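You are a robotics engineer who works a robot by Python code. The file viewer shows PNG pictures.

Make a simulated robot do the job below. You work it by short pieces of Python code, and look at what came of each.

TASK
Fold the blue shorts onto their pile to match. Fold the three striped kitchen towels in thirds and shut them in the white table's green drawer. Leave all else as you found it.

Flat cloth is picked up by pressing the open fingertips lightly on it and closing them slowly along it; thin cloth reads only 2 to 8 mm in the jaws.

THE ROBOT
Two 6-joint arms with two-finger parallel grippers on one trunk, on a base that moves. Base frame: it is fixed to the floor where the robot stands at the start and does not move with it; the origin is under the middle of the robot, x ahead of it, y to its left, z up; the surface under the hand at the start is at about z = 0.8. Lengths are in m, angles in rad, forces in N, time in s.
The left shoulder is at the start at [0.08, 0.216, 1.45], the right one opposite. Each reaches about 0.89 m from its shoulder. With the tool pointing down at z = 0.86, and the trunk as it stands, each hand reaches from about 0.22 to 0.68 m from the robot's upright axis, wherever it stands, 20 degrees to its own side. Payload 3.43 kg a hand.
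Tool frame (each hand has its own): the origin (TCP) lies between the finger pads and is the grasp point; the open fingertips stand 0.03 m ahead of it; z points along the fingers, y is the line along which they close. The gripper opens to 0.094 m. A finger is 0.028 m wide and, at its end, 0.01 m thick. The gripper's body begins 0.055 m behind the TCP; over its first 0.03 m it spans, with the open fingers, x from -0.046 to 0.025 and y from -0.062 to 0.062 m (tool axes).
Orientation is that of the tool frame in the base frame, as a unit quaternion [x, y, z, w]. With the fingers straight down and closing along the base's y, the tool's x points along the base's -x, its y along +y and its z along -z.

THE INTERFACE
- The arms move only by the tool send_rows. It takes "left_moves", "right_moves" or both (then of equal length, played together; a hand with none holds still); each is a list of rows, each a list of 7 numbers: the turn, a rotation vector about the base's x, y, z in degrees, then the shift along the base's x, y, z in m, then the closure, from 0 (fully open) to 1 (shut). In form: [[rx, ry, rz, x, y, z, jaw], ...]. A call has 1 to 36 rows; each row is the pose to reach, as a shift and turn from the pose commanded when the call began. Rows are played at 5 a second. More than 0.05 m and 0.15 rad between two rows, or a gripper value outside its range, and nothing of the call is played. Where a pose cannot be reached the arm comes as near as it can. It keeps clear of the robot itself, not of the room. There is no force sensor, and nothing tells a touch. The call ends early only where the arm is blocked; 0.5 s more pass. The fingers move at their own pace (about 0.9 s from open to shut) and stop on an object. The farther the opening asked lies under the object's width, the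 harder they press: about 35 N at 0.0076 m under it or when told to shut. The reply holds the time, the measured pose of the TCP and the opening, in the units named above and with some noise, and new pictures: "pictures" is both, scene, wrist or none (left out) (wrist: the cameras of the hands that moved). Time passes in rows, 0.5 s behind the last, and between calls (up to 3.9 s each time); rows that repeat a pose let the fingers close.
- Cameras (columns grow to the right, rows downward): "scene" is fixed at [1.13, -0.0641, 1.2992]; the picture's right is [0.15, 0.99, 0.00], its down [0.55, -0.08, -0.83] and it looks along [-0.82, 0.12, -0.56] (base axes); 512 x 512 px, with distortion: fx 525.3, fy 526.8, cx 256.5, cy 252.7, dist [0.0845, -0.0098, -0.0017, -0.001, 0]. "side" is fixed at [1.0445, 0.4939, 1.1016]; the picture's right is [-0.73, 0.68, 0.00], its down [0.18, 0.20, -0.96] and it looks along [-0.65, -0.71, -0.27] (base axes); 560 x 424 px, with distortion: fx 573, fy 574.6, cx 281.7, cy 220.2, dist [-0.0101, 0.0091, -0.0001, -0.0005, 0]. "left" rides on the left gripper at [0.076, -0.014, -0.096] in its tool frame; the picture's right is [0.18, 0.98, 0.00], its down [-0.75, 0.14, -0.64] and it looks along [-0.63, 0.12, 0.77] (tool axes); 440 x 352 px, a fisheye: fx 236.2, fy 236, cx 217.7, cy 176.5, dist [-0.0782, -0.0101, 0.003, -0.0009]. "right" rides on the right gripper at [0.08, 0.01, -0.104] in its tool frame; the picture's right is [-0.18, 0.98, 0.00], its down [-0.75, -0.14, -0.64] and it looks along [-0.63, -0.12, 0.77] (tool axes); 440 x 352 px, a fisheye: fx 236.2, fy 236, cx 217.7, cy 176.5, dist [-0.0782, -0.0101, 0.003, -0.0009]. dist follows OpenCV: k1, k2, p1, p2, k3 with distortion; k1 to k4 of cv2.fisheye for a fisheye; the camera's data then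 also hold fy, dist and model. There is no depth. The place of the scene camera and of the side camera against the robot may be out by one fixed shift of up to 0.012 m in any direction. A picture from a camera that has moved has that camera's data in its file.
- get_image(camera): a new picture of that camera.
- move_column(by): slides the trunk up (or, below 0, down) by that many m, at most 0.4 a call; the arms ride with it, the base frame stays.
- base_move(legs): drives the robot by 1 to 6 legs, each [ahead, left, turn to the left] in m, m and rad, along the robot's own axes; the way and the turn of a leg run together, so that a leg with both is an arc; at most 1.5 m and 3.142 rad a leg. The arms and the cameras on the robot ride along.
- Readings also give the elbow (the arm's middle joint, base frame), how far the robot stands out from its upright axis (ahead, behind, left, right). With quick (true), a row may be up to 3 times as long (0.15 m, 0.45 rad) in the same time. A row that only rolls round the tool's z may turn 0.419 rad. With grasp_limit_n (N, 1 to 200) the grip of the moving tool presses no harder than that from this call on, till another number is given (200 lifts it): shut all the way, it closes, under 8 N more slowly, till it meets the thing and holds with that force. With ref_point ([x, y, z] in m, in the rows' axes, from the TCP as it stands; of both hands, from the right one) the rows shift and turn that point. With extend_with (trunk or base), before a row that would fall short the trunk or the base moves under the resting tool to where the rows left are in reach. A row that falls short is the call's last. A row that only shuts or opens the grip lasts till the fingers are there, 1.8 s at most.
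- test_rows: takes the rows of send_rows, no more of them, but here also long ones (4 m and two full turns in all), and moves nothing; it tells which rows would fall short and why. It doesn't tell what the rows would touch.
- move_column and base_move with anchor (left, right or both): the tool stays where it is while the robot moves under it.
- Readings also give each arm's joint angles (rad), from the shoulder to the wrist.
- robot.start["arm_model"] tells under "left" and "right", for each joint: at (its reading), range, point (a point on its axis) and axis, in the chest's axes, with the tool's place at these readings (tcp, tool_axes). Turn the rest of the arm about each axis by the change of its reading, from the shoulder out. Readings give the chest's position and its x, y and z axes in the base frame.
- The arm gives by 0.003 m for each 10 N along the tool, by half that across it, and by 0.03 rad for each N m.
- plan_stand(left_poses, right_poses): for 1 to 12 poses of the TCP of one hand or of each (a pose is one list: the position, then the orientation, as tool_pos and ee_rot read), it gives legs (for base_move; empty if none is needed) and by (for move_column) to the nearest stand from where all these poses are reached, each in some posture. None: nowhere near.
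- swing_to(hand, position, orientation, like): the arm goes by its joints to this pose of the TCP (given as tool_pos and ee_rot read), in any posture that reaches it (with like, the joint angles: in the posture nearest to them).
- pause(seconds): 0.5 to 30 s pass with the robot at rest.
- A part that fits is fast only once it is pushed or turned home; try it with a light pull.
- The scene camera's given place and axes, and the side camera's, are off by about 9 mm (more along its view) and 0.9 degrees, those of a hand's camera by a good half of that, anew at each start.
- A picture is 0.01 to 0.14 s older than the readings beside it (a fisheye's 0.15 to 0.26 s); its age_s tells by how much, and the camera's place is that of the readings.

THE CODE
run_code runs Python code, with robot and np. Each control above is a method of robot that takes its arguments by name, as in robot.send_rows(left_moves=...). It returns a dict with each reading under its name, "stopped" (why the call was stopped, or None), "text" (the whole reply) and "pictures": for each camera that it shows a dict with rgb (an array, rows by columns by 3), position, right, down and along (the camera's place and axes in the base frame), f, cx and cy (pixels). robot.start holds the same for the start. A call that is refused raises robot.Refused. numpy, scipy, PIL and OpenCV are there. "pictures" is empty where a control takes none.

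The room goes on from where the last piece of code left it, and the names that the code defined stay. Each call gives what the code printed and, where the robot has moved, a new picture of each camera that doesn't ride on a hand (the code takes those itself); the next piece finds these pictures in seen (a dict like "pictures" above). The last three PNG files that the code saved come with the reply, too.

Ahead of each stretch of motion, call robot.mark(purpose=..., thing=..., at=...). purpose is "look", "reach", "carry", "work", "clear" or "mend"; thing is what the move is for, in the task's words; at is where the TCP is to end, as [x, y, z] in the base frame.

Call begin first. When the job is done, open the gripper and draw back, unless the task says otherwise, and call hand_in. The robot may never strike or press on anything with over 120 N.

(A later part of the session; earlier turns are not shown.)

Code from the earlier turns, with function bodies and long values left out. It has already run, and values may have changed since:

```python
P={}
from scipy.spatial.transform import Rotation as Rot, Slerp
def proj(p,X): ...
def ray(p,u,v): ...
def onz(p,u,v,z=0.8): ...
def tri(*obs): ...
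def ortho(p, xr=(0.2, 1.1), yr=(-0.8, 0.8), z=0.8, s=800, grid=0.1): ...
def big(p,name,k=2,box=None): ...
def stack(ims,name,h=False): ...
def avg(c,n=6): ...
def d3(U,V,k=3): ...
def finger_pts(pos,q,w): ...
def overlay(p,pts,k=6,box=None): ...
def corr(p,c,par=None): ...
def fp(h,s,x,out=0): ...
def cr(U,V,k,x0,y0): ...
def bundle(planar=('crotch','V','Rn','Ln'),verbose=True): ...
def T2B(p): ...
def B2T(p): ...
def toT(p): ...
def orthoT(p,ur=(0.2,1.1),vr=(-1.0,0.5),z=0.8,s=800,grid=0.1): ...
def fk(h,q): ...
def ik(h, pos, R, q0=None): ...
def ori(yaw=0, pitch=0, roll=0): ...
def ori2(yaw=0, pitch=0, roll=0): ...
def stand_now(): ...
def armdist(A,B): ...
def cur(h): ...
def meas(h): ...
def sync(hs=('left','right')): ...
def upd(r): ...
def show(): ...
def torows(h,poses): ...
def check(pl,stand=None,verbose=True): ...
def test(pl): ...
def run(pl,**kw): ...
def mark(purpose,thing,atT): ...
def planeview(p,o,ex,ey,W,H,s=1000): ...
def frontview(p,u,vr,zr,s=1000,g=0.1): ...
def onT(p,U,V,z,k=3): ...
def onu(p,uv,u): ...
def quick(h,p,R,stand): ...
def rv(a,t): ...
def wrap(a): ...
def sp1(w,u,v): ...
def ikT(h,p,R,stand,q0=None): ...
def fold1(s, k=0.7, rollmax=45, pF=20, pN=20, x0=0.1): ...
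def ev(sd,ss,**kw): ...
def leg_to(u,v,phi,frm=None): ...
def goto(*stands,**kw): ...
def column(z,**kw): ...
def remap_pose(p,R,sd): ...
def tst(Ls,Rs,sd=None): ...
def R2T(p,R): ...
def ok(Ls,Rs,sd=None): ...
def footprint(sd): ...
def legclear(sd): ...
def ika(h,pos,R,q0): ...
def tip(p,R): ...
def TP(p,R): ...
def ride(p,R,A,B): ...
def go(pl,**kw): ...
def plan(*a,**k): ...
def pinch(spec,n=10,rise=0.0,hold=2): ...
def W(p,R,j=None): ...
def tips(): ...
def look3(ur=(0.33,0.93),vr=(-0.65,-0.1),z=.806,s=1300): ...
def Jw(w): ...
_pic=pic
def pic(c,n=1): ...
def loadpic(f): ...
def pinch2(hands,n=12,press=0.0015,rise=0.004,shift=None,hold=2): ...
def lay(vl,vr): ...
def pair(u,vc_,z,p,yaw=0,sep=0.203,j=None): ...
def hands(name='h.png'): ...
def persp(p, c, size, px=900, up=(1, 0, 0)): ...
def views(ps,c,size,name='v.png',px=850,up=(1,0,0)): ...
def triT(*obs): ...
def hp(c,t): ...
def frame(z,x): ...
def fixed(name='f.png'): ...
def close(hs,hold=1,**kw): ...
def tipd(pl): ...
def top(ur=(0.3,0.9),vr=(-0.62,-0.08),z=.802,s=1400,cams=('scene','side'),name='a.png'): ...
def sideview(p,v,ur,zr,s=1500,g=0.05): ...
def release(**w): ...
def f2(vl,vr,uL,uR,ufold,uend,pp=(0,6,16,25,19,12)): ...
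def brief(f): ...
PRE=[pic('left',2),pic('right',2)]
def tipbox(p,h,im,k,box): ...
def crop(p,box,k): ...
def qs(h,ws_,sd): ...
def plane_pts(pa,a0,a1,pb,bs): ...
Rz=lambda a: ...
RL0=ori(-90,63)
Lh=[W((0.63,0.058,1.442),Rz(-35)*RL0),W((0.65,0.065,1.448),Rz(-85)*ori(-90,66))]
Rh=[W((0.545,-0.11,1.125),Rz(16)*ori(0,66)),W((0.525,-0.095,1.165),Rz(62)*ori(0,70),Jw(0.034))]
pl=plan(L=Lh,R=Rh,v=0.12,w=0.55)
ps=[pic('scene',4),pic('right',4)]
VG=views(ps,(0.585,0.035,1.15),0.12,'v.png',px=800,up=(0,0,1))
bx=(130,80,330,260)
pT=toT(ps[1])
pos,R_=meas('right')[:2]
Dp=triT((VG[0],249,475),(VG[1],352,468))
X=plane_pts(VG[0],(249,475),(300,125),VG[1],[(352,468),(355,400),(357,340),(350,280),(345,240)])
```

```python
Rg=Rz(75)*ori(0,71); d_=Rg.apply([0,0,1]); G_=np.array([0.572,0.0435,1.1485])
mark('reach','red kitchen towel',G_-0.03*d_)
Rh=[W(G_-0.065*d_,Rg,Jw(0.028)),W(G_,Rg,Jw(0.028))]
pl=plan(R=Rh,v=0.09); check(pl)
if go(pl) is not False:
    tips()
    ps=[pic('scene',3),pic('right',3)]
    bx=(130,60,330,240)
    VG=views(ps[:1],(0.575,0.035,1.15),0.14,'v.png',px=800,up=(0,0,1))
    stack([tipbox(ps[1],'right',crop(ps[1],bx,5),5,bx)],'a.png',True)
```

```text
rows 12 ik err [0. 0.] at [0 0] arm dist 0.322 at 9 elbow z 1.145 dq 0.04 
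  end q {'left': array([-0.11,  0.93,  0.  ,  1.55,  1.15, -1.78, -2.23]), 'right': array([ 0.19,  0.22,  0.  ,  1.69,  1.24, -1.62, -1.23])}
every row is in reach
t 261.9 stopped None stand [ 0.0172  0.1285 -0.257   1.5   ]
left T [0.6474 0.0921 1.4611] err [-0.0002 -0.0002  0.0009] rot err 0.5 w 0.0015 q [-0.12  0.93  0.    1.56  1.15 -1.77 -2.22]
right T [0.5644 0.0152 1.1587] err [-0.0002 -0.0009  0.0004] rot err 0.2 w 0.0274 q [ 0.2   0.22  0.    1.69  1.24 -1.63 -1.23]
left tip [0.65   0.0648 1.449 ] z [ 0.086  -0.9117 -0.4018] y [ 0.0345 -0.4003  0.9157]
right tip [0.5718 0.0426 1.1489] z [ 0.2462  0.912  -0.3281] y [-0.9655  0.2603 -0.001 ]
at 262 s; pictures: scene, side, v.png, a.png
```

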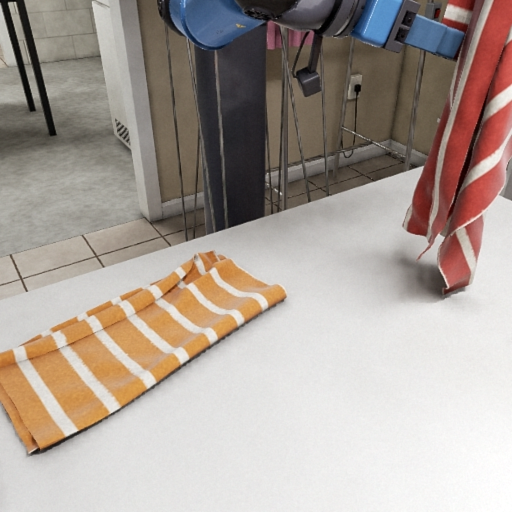

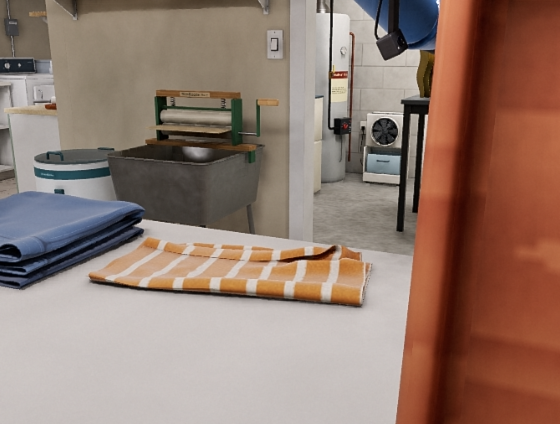

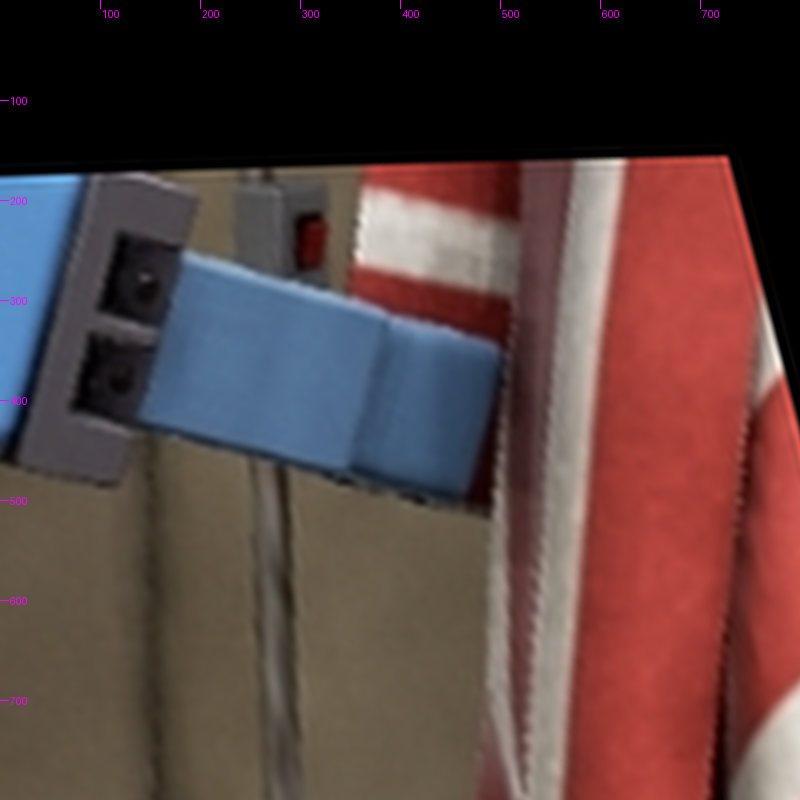

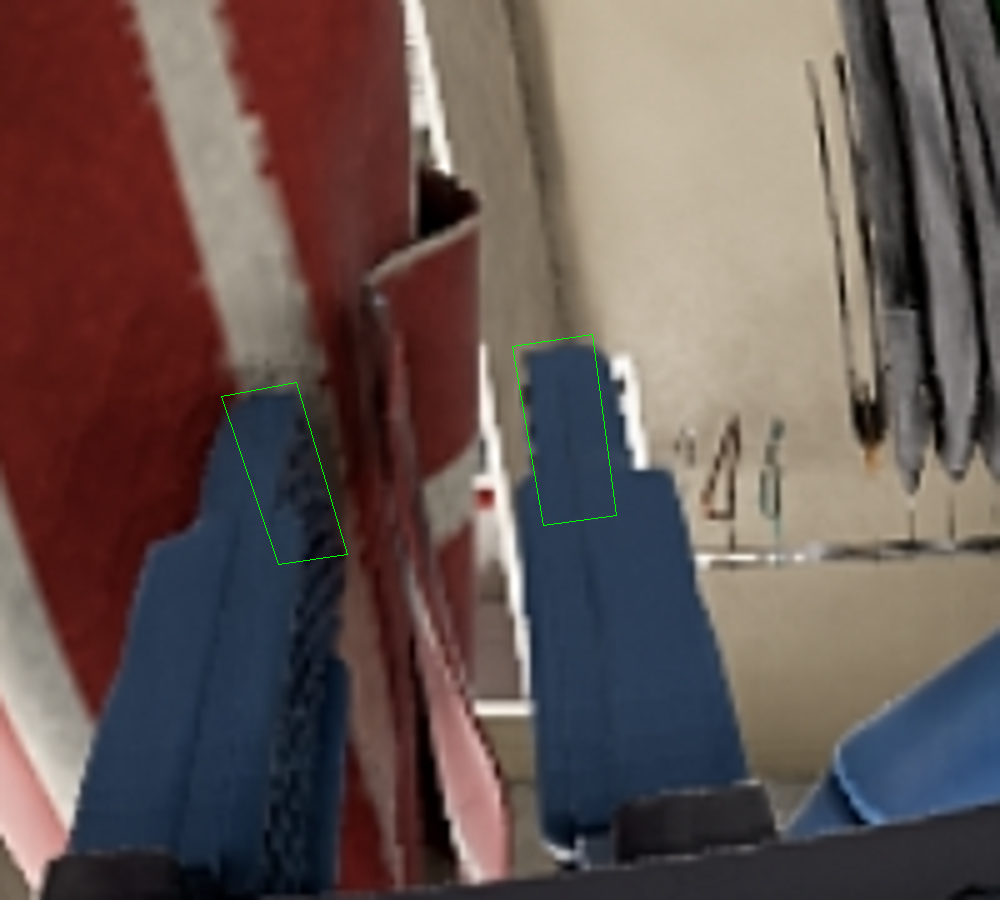

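```python
close(['right']); 
VP=views(PRE,(0.28,0.11,0.69),0.22,'v.png',px=850,up=(0,0,1))
VQ=views(PRE,(0.30,0.11,0.69),0.7,'v2.png',px=850,up=(0,0,1))
```

```text
t 262.9 stopped None stand [ 0.0172  0.1285 -0.257   1.5   ]
left T [0.6473 0.0921 1.4611] err [-0.0004 -0.0002  0.0009] rot err 0.5 w 0.0015 q [-0.12  0.93  0.    1.56  1.15 -1.77 -2.22]
right T [0.5643 0.0157 1.159 ] err [-0.0003 -0.0004  0.0007] rot err 0.2 w 0.0019 q [ 0.2   0.22  0.    1.69  1.24 -1.63 -1.23]
at 263 s; pictures: scene, side, v.png, v2.png
```

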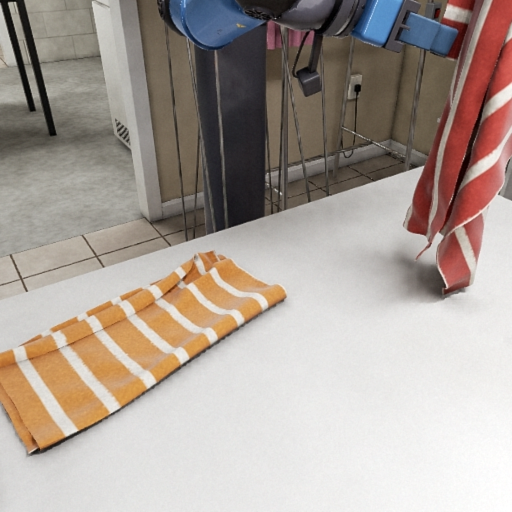

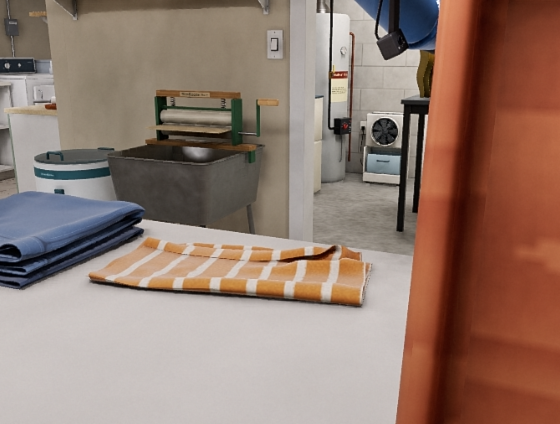

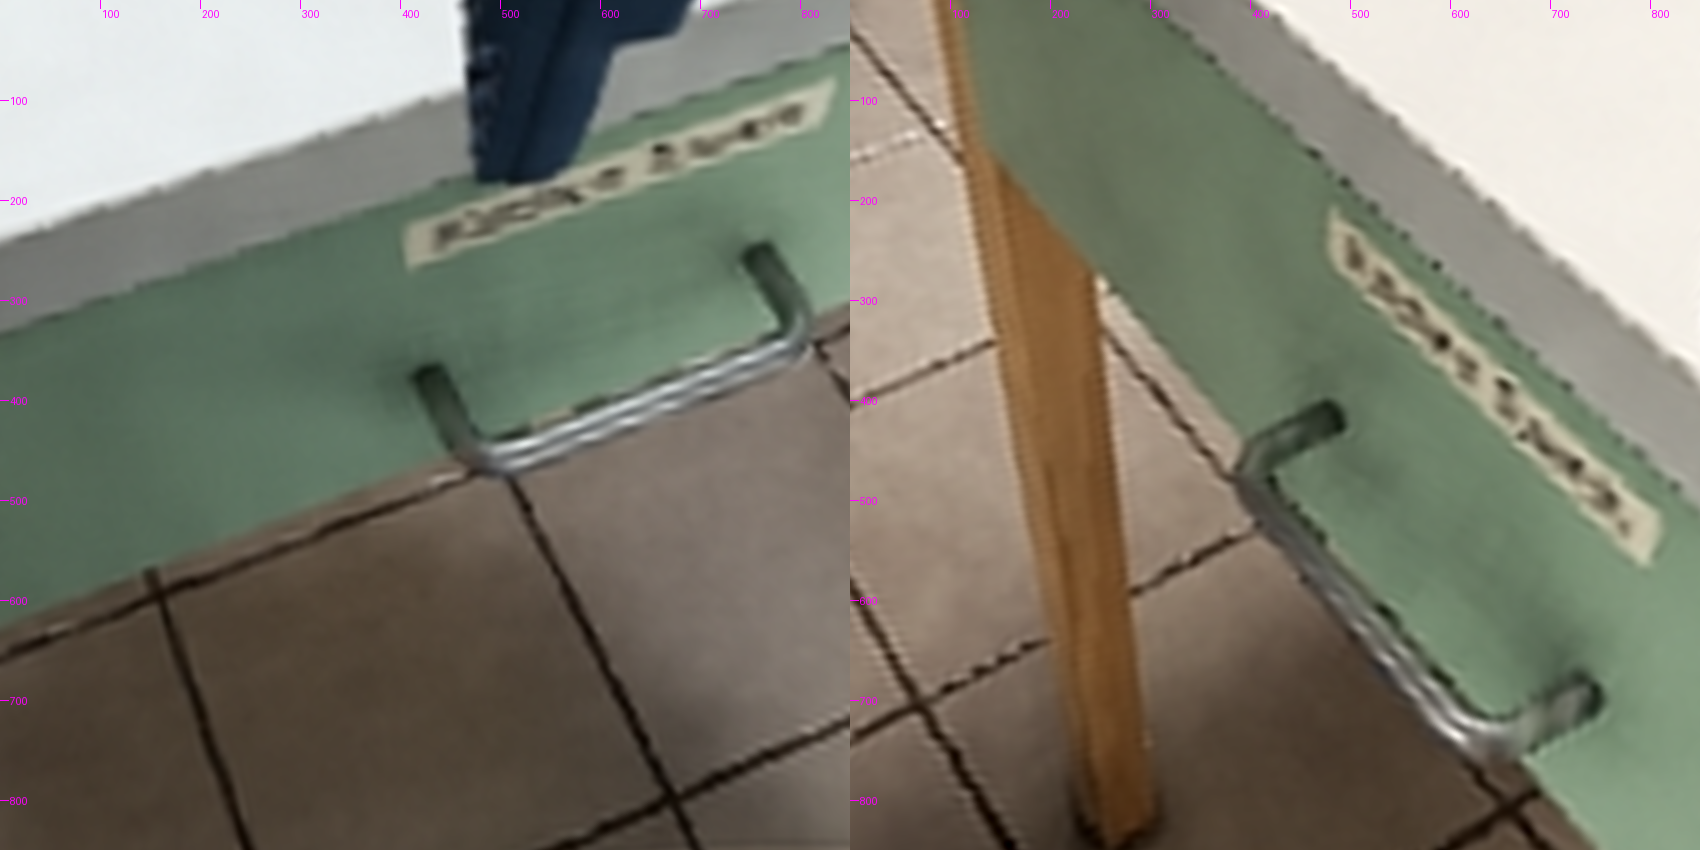

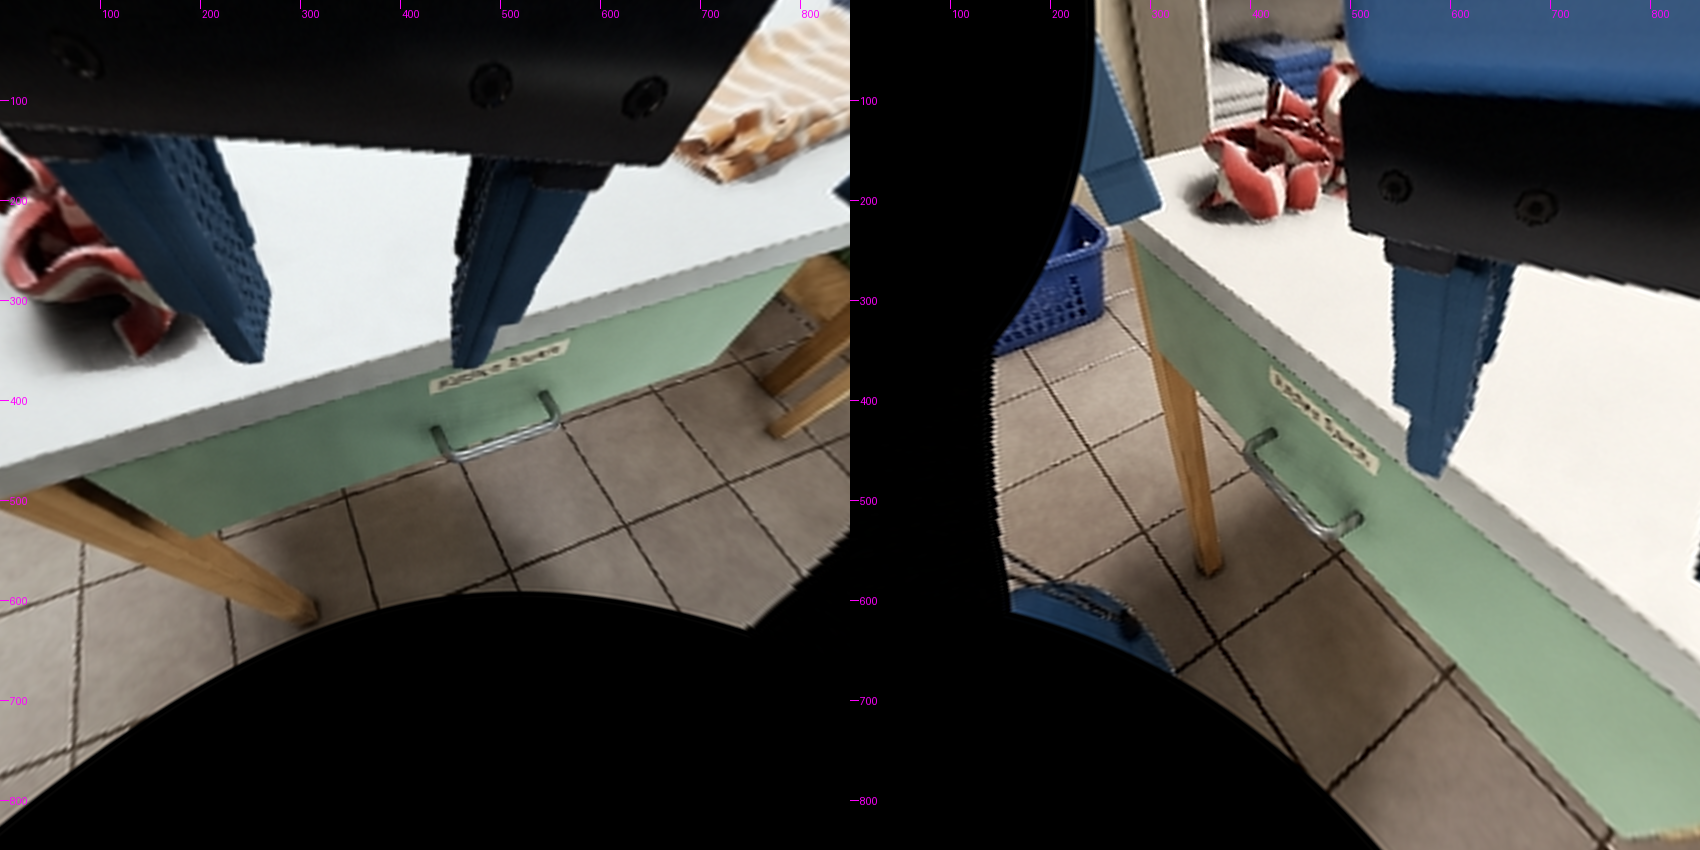

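```python
print('foot L',triT((VP[0],427,370),(VP[1],483,412)))
print('foot R',triT((VP[0],757,248),(VP[1],742,690)))
print('bend L',triT((VP[0],480,462),(VP[1],398,468)))
print('bend R',triT((VP[0],800,340),(VP[1],640,748)))
print('label L',triT((VP[0],408,268),(VP[1],483,262)),'R',triT((VP[0],820,127),(VP[1],797,567)))
print('front BL',triT((VQ[0],192,538),(VQ[1],308,345)))
print('front BR',triT((VQ[0],716,361),(VQ[1],775,838)))
stack([frontview(PRE[0],0.305,(-0.3,0.45),(0.55,0.85),1800,0.05),frontview(PRE[1],0.305,(-0.3,0.45),(0.55,0.85),1800,0.05)],'a.png')
```

```text
foot L (array([0.2938, 0.1035, 0.6922]), [0.0001, 0.0001])
foot R (array([0.2943, 0.0035, 0.6912]), [0.0002, 0.0002])
bend L (array([0.2653, 0.1012, 0.6902]), [0.0008, 0.0008])
bend R (array([0.2662, 0.0059, 0.6879]), [0.0009, 0.0009])
label L (array([0.2949, 0.108 , 0.7401]), [0.0005, 0.0005]) R (array([ 0.2939, -0.0007,  0.7412]), [0.0009, 0.0009])
front BL (array([0.2934, 0.3168, 0.6442]), [0.0022, 0.0022])
front BR (array([ 0.2913, -0.2112,  0.645 ]), [0.0002, 0.0002])
at 263 s; pictures: a.png
```

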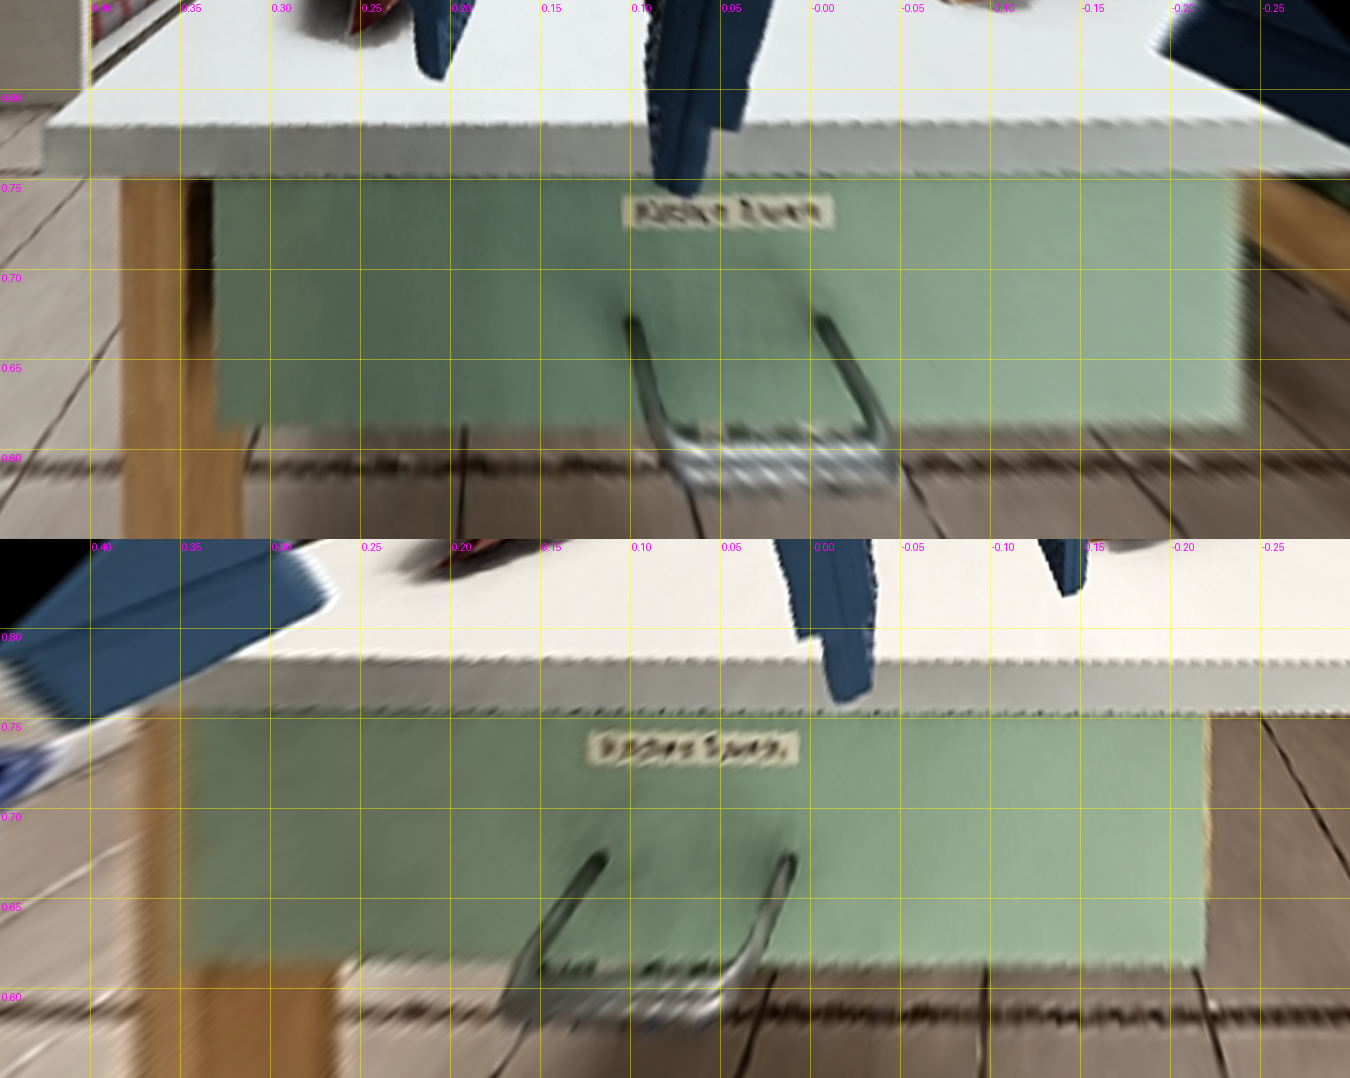

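```python
vl,vr=0.263,-0.063
mark('work','red kitchen towel',(0.645,vr,1.44))
RR0=cur('right')[1]; RL1=cur('left')[1]
sR=Slerp([0,1],Rot.concatenate([RR0,ori(90,64)])); sL=Slerp([0,1],Rot.concatenate([RL1,ori(-90,64)]))
Lh=[W((0.655,0.12,1.445),sL(0.3)),W((0.662,0.19,1.44),sL(0.65)),W((0.67,vl-0.003,1.43),sL(1))]
Rh=[W((0.585,-0.03,1.20),sR(0.3)),W((0.625,-0.075,1.30),sR(0.65)),W((0.67,vr+0.003,1.43),sR(1))]
pl=plan(L=Lh,R=Rh,v=0.13,w=0.6); check(pl); print(tipd(pl))
if max(tipd(pl))<0.326 and go(pl) is not False:
    tips(); fixed(); hands()
```

```text
rows 17 ik err [0. 0.] at [0 0] arm dist 0.311 at 7 elbow z 1.155 dq 0.11 
  end q {'left': array([-0.22,  0.66,  0.  ,  2.22, -0.21, -1.76, -1.51]), 'right': array([-0.08,  0.65,  0.  ,  2.24, -0.07, -1.77, -1.55])}
[0.308 0.303 0.297 0.293 0.292 0.29  0.288 0.288 0.292 0.296 0.298 0.299 0.302 0.307 0.313 0.318 0.32 ]
every row is in reach
t 268.0 stopped None stand [ 0.0172  0.1285 -0.257   1.5   ]
left T [0.6427 0.2601 1.4438] err [-0.0004  0.0001  0.0006] rot err 0.2 w 0.0015 q [-0.23  0.66  0.    2.22 -0.22 -1.77 -1.51]
right T [ 0.6427 -0.06    1.4434] err [-0.0004 -0.      0.0002] rot err 0.3 w 0.0019 q [-0.08  0.65  0.    2.24 -0.07 -1.77 -1.55]
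left tip [0.6696 0.2602 1.4306] z [ 0.8987  0.0022 -0.4386] y [ 0.4386 -0.0035  0.8987]
right tip [ 0.6697 -0.0601  1.4303] z [ 0.9004 -0.0041 -0.4351] y [-0.4351 -0.0011 -0.9004]
at 271 s; pictures: scene, side, f.png, h.png
```

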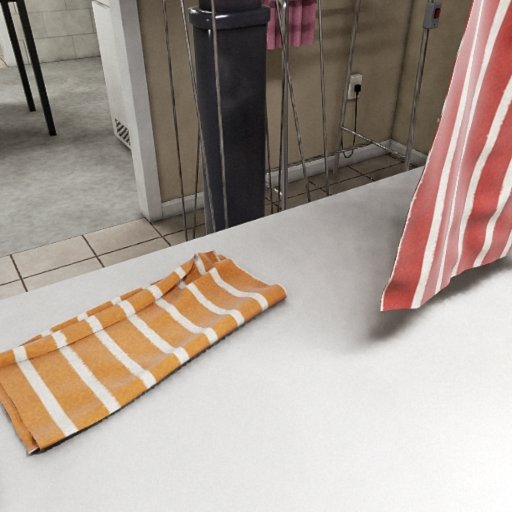

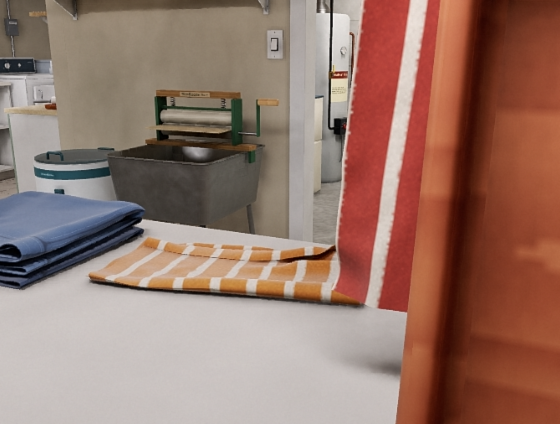

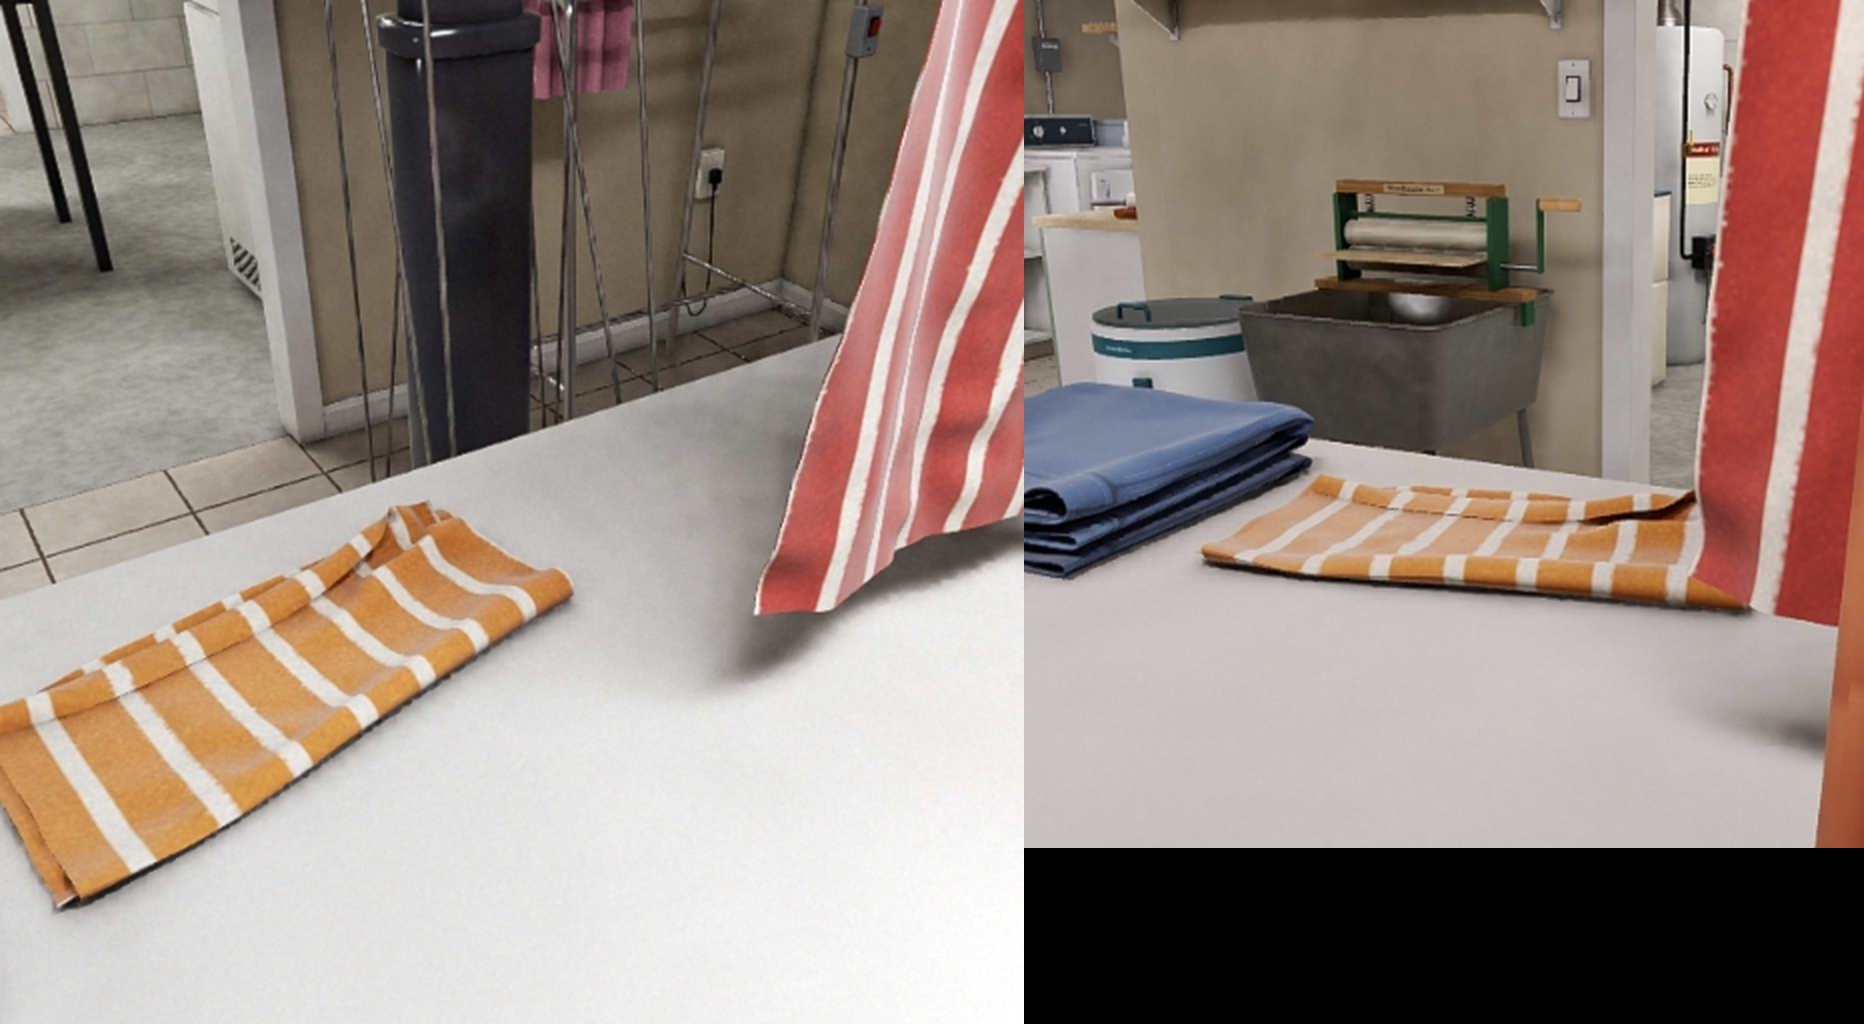

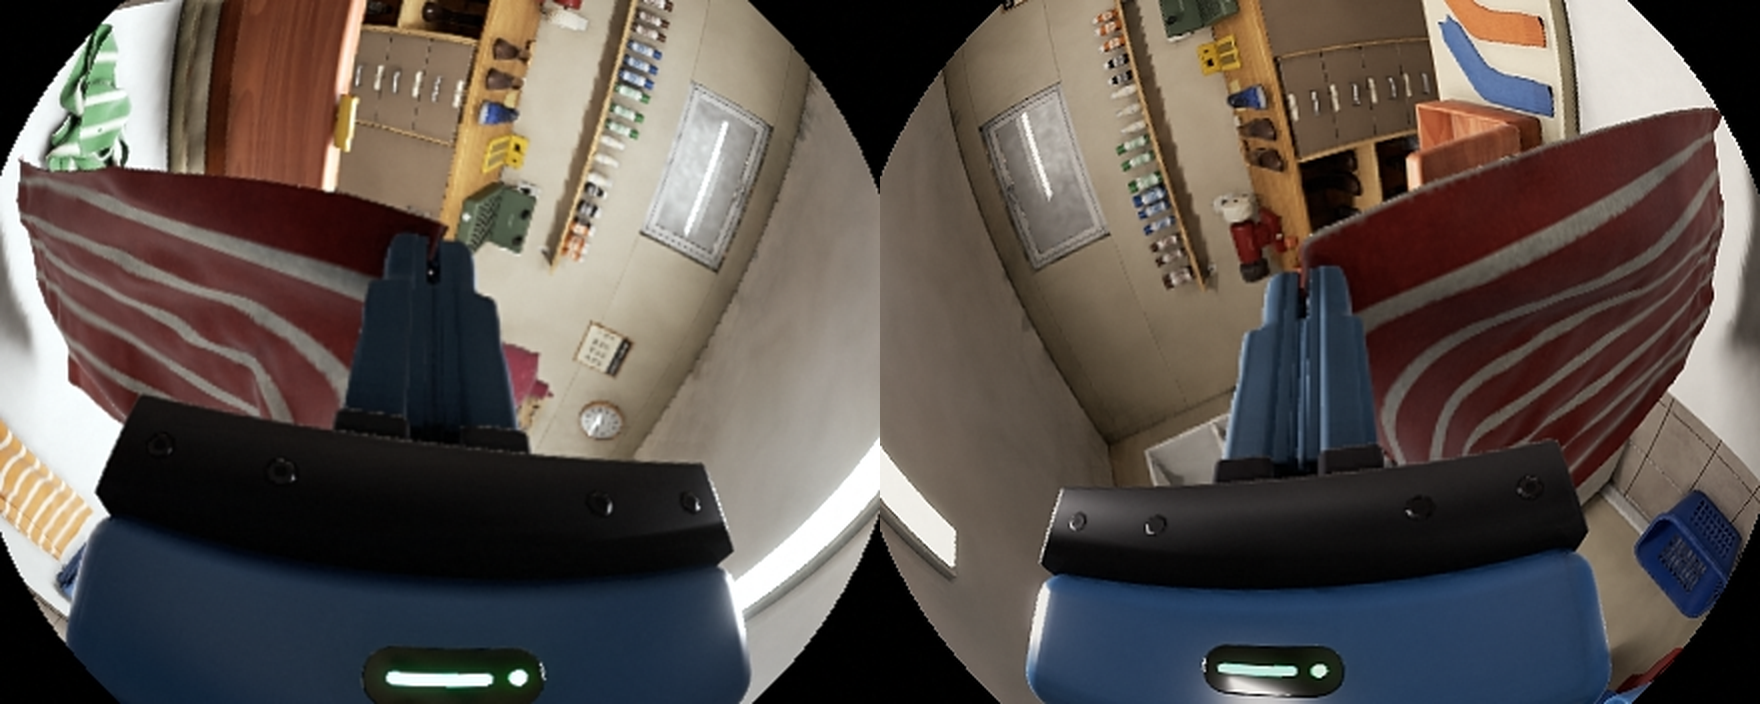

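```python
ps=[pic('scene',3),pic('side',3),pic('right',3),pic('left',3)]
VA=views(ps[:3],(0.66,-0.05,0.88),0.2,'v.png',px=600,up=(0,0,1))
VB=views([ps[2],ps[3]],(0.67,0.1,0.88),0.6,'v2.png',px=850,up=(1,0,0))
```

```text
at 271 s; pictures: v.png, v2.png
```

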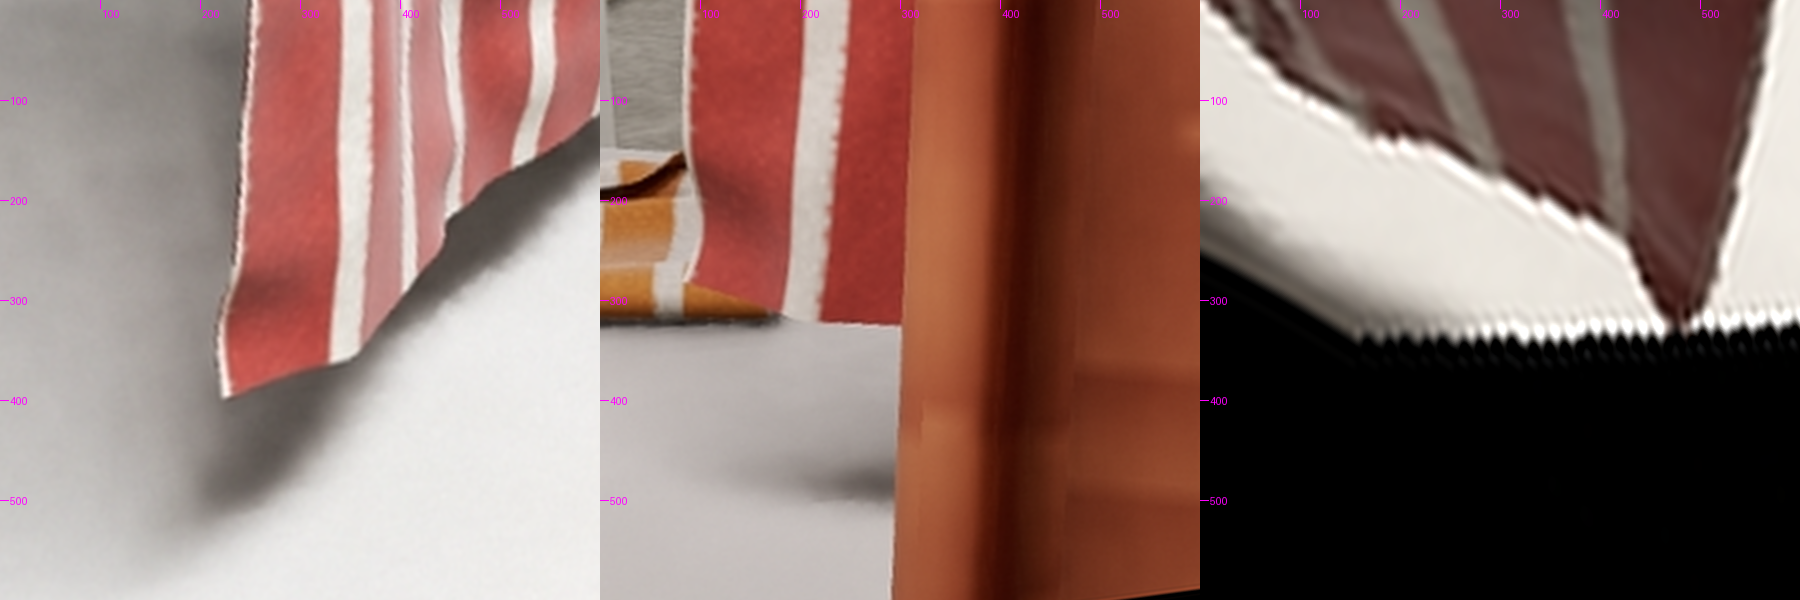

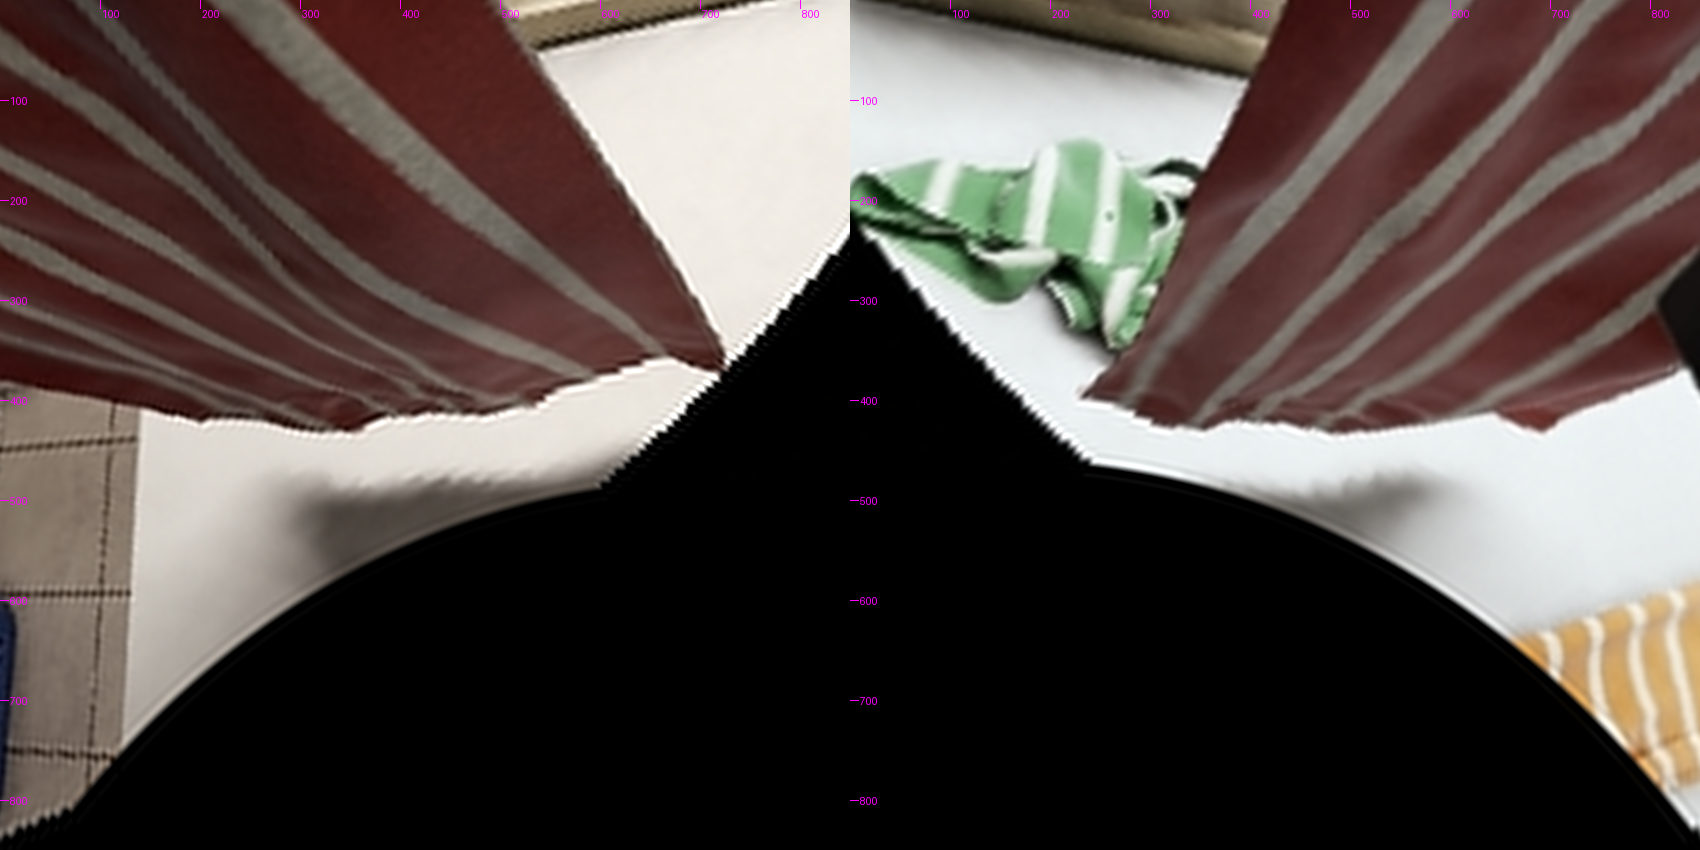

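```python
print('R corner',triT((VA[0],222,398),(VA[1],85,282)))
print('R stripe',triT((VA[0],330,363),(VA[1],182,316)), triT((VA[0],360,353),(VA[1],218,321)))
print('L corner',triT((VB[0],200,420),(VB[1],232,396)))
print('R corner2',triT((VB[0],722,372),(VB[1],695,432)))
```

```text
R corner (array([ 0.6826, -0.1165,  0.8911]), [0.0005, 0.0005])
R stripe (array([ 0.6964, -0.0804,  0.8885]), [0.001, 0.001]) (array([ 0.6992, -0.0687,  0.888 ]), [0.0, 0.0])
L corner (array([0.6699, 0.2454, 0.9416]), [0.003, 0.003])
R corner2 (array([ 0.6757, -0.1045,  0.9162]), [0.004, 0.004])
at 271 s; pictures: none, as the robot has not moved
```

```python
ps=[pic('scene',2),pic('side',2),pic('right',2),pic('left',2)]
stack([frontview(p_,0.68,(-0.18,0.36),(0.80,1.46),850,0.05) for p_ in ps],'a.png',True)
print(B2T(onz(ps[3],*[0,0],0.88)) if False else '')
for z_ in (0.87,0.89):
    r_=ray(toT(VB[1]),232,396); o_=np.array(toT(VB[1])['position']); print(o_+r_*(z_-o_[2])/r_[2])
```

```text
[0.6821 0.2338 0.87  ]
[0.6778 0.2371 0.89  ]
at 271 s; pictures: a.png
```

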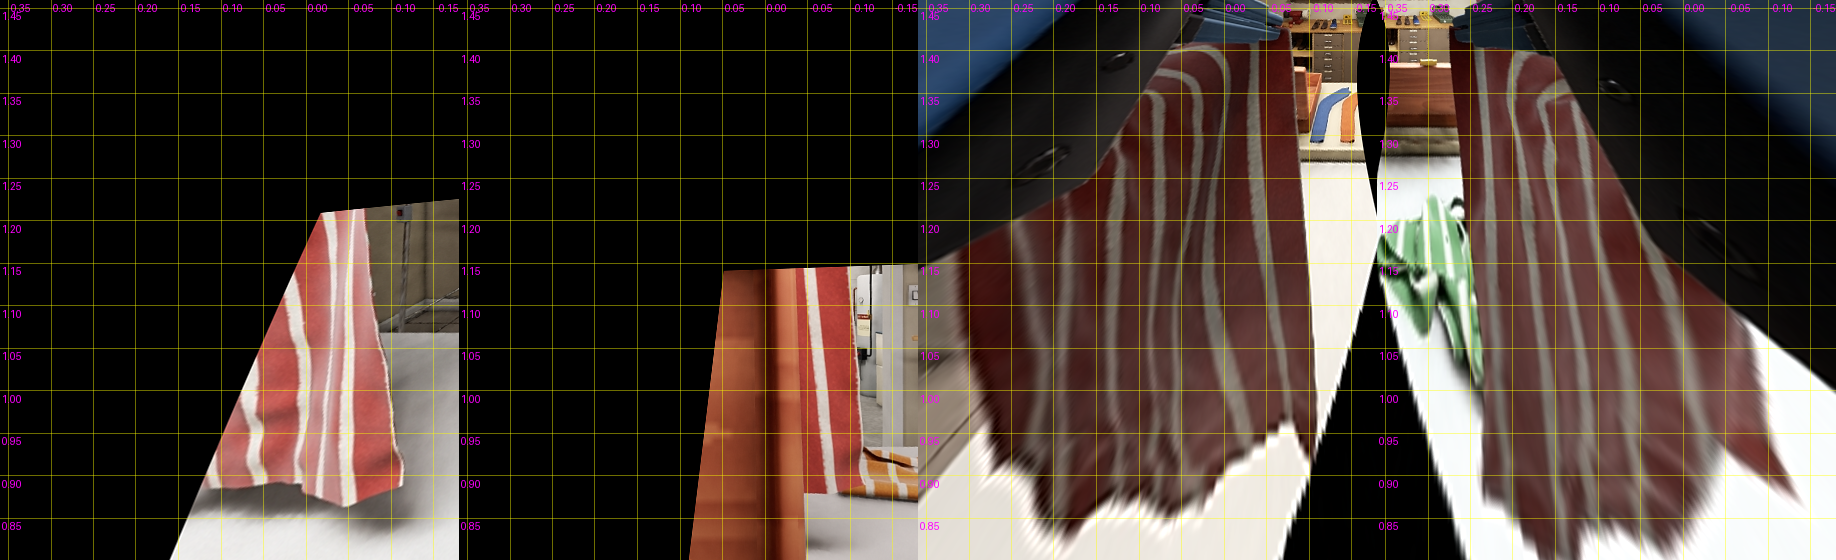

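```python
dL=0.019
path=[(0.700,1.385,60),(0.697,1.345,57),(0.660,1.318,53),(0.60,1.265,46),(0.50,1.168,34),(0.40,1.068,22),(0.308,0.975,10)]
Lh=[W((u,vl,z+dL),ori(-90,p)) for u,z,p in path]
Rh=[W((u,vr,z),ori(90,p)) for u,z,p in path]
pl=plan(L=Lh,R=Rh,v=0.12,w=0.6); check(pl); print(tipd(pl))
mark('work','red kitchen towel',Rh[-1][0])
if go(pl) is not False:
    tips(); hands(); 
    ps=[pic('scene',2),P['left'],P['right']]
    stack([orthoT(p_,(0.28,0.80),(-0.16,0.36),0.803,1150,0.05) for p_ in ps],'a.png',True)
```

```text
rows 28 ik err [0. 0.] at [0 0] arm dist 0.321 at 0 elbow z 1.136 dq 0.06 
  end q {'left': array([-0.44, -0.45,  0.  ,  2.35, -0.08, -1.74, -1.14]), 'right': array([-0.15, -0.51,  0.  ,  2.32, -0.02, -1.64, -1.43])}
[0.321 0.322 0.324 0.326 0.326 0.327 0.327 0.327 0.327 0.327 0.327 0.327 0.327 0.327 0.327 0.327 0.327 0.327 0.327 0.327 0.327 0.327 0.327 0.327 0.327 0.327
 0.327 0.327]
every row is in reach
t 277.4 stopped None stand [ 0.0172  0.1285 -0.257   1.5   ]
left T [0.3023 0.2632 1.0238] err [-0.0005  0.0002  0.0003] rot err 0.5 w 0.0015 q [-0.45 -0.45  0.    2.35 -0.08 -1.74 -1.14]
right T [ 0.3023 -0.0637  1.0052] err [-0.0004 -0.0007  0.0007] rot err 0.1 w 0.0019 q [-0.13 -0.51  0.    2.33 -0.02 -1.64 -1.45]
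left tip [0.3077 0.2631 0.9943] z [ 0.179  -0.0039 -0.9838] y [ 0.9838 -0.0052  0.179 ]
right tip [ 0.3076 -0.0638  0.9757] z [ 0.1751 -0.0011 -0.9846] y [-0.9846 -0.0001 -0.1751]
at 278 s; pictures: scene, side, h.png, a.png
```

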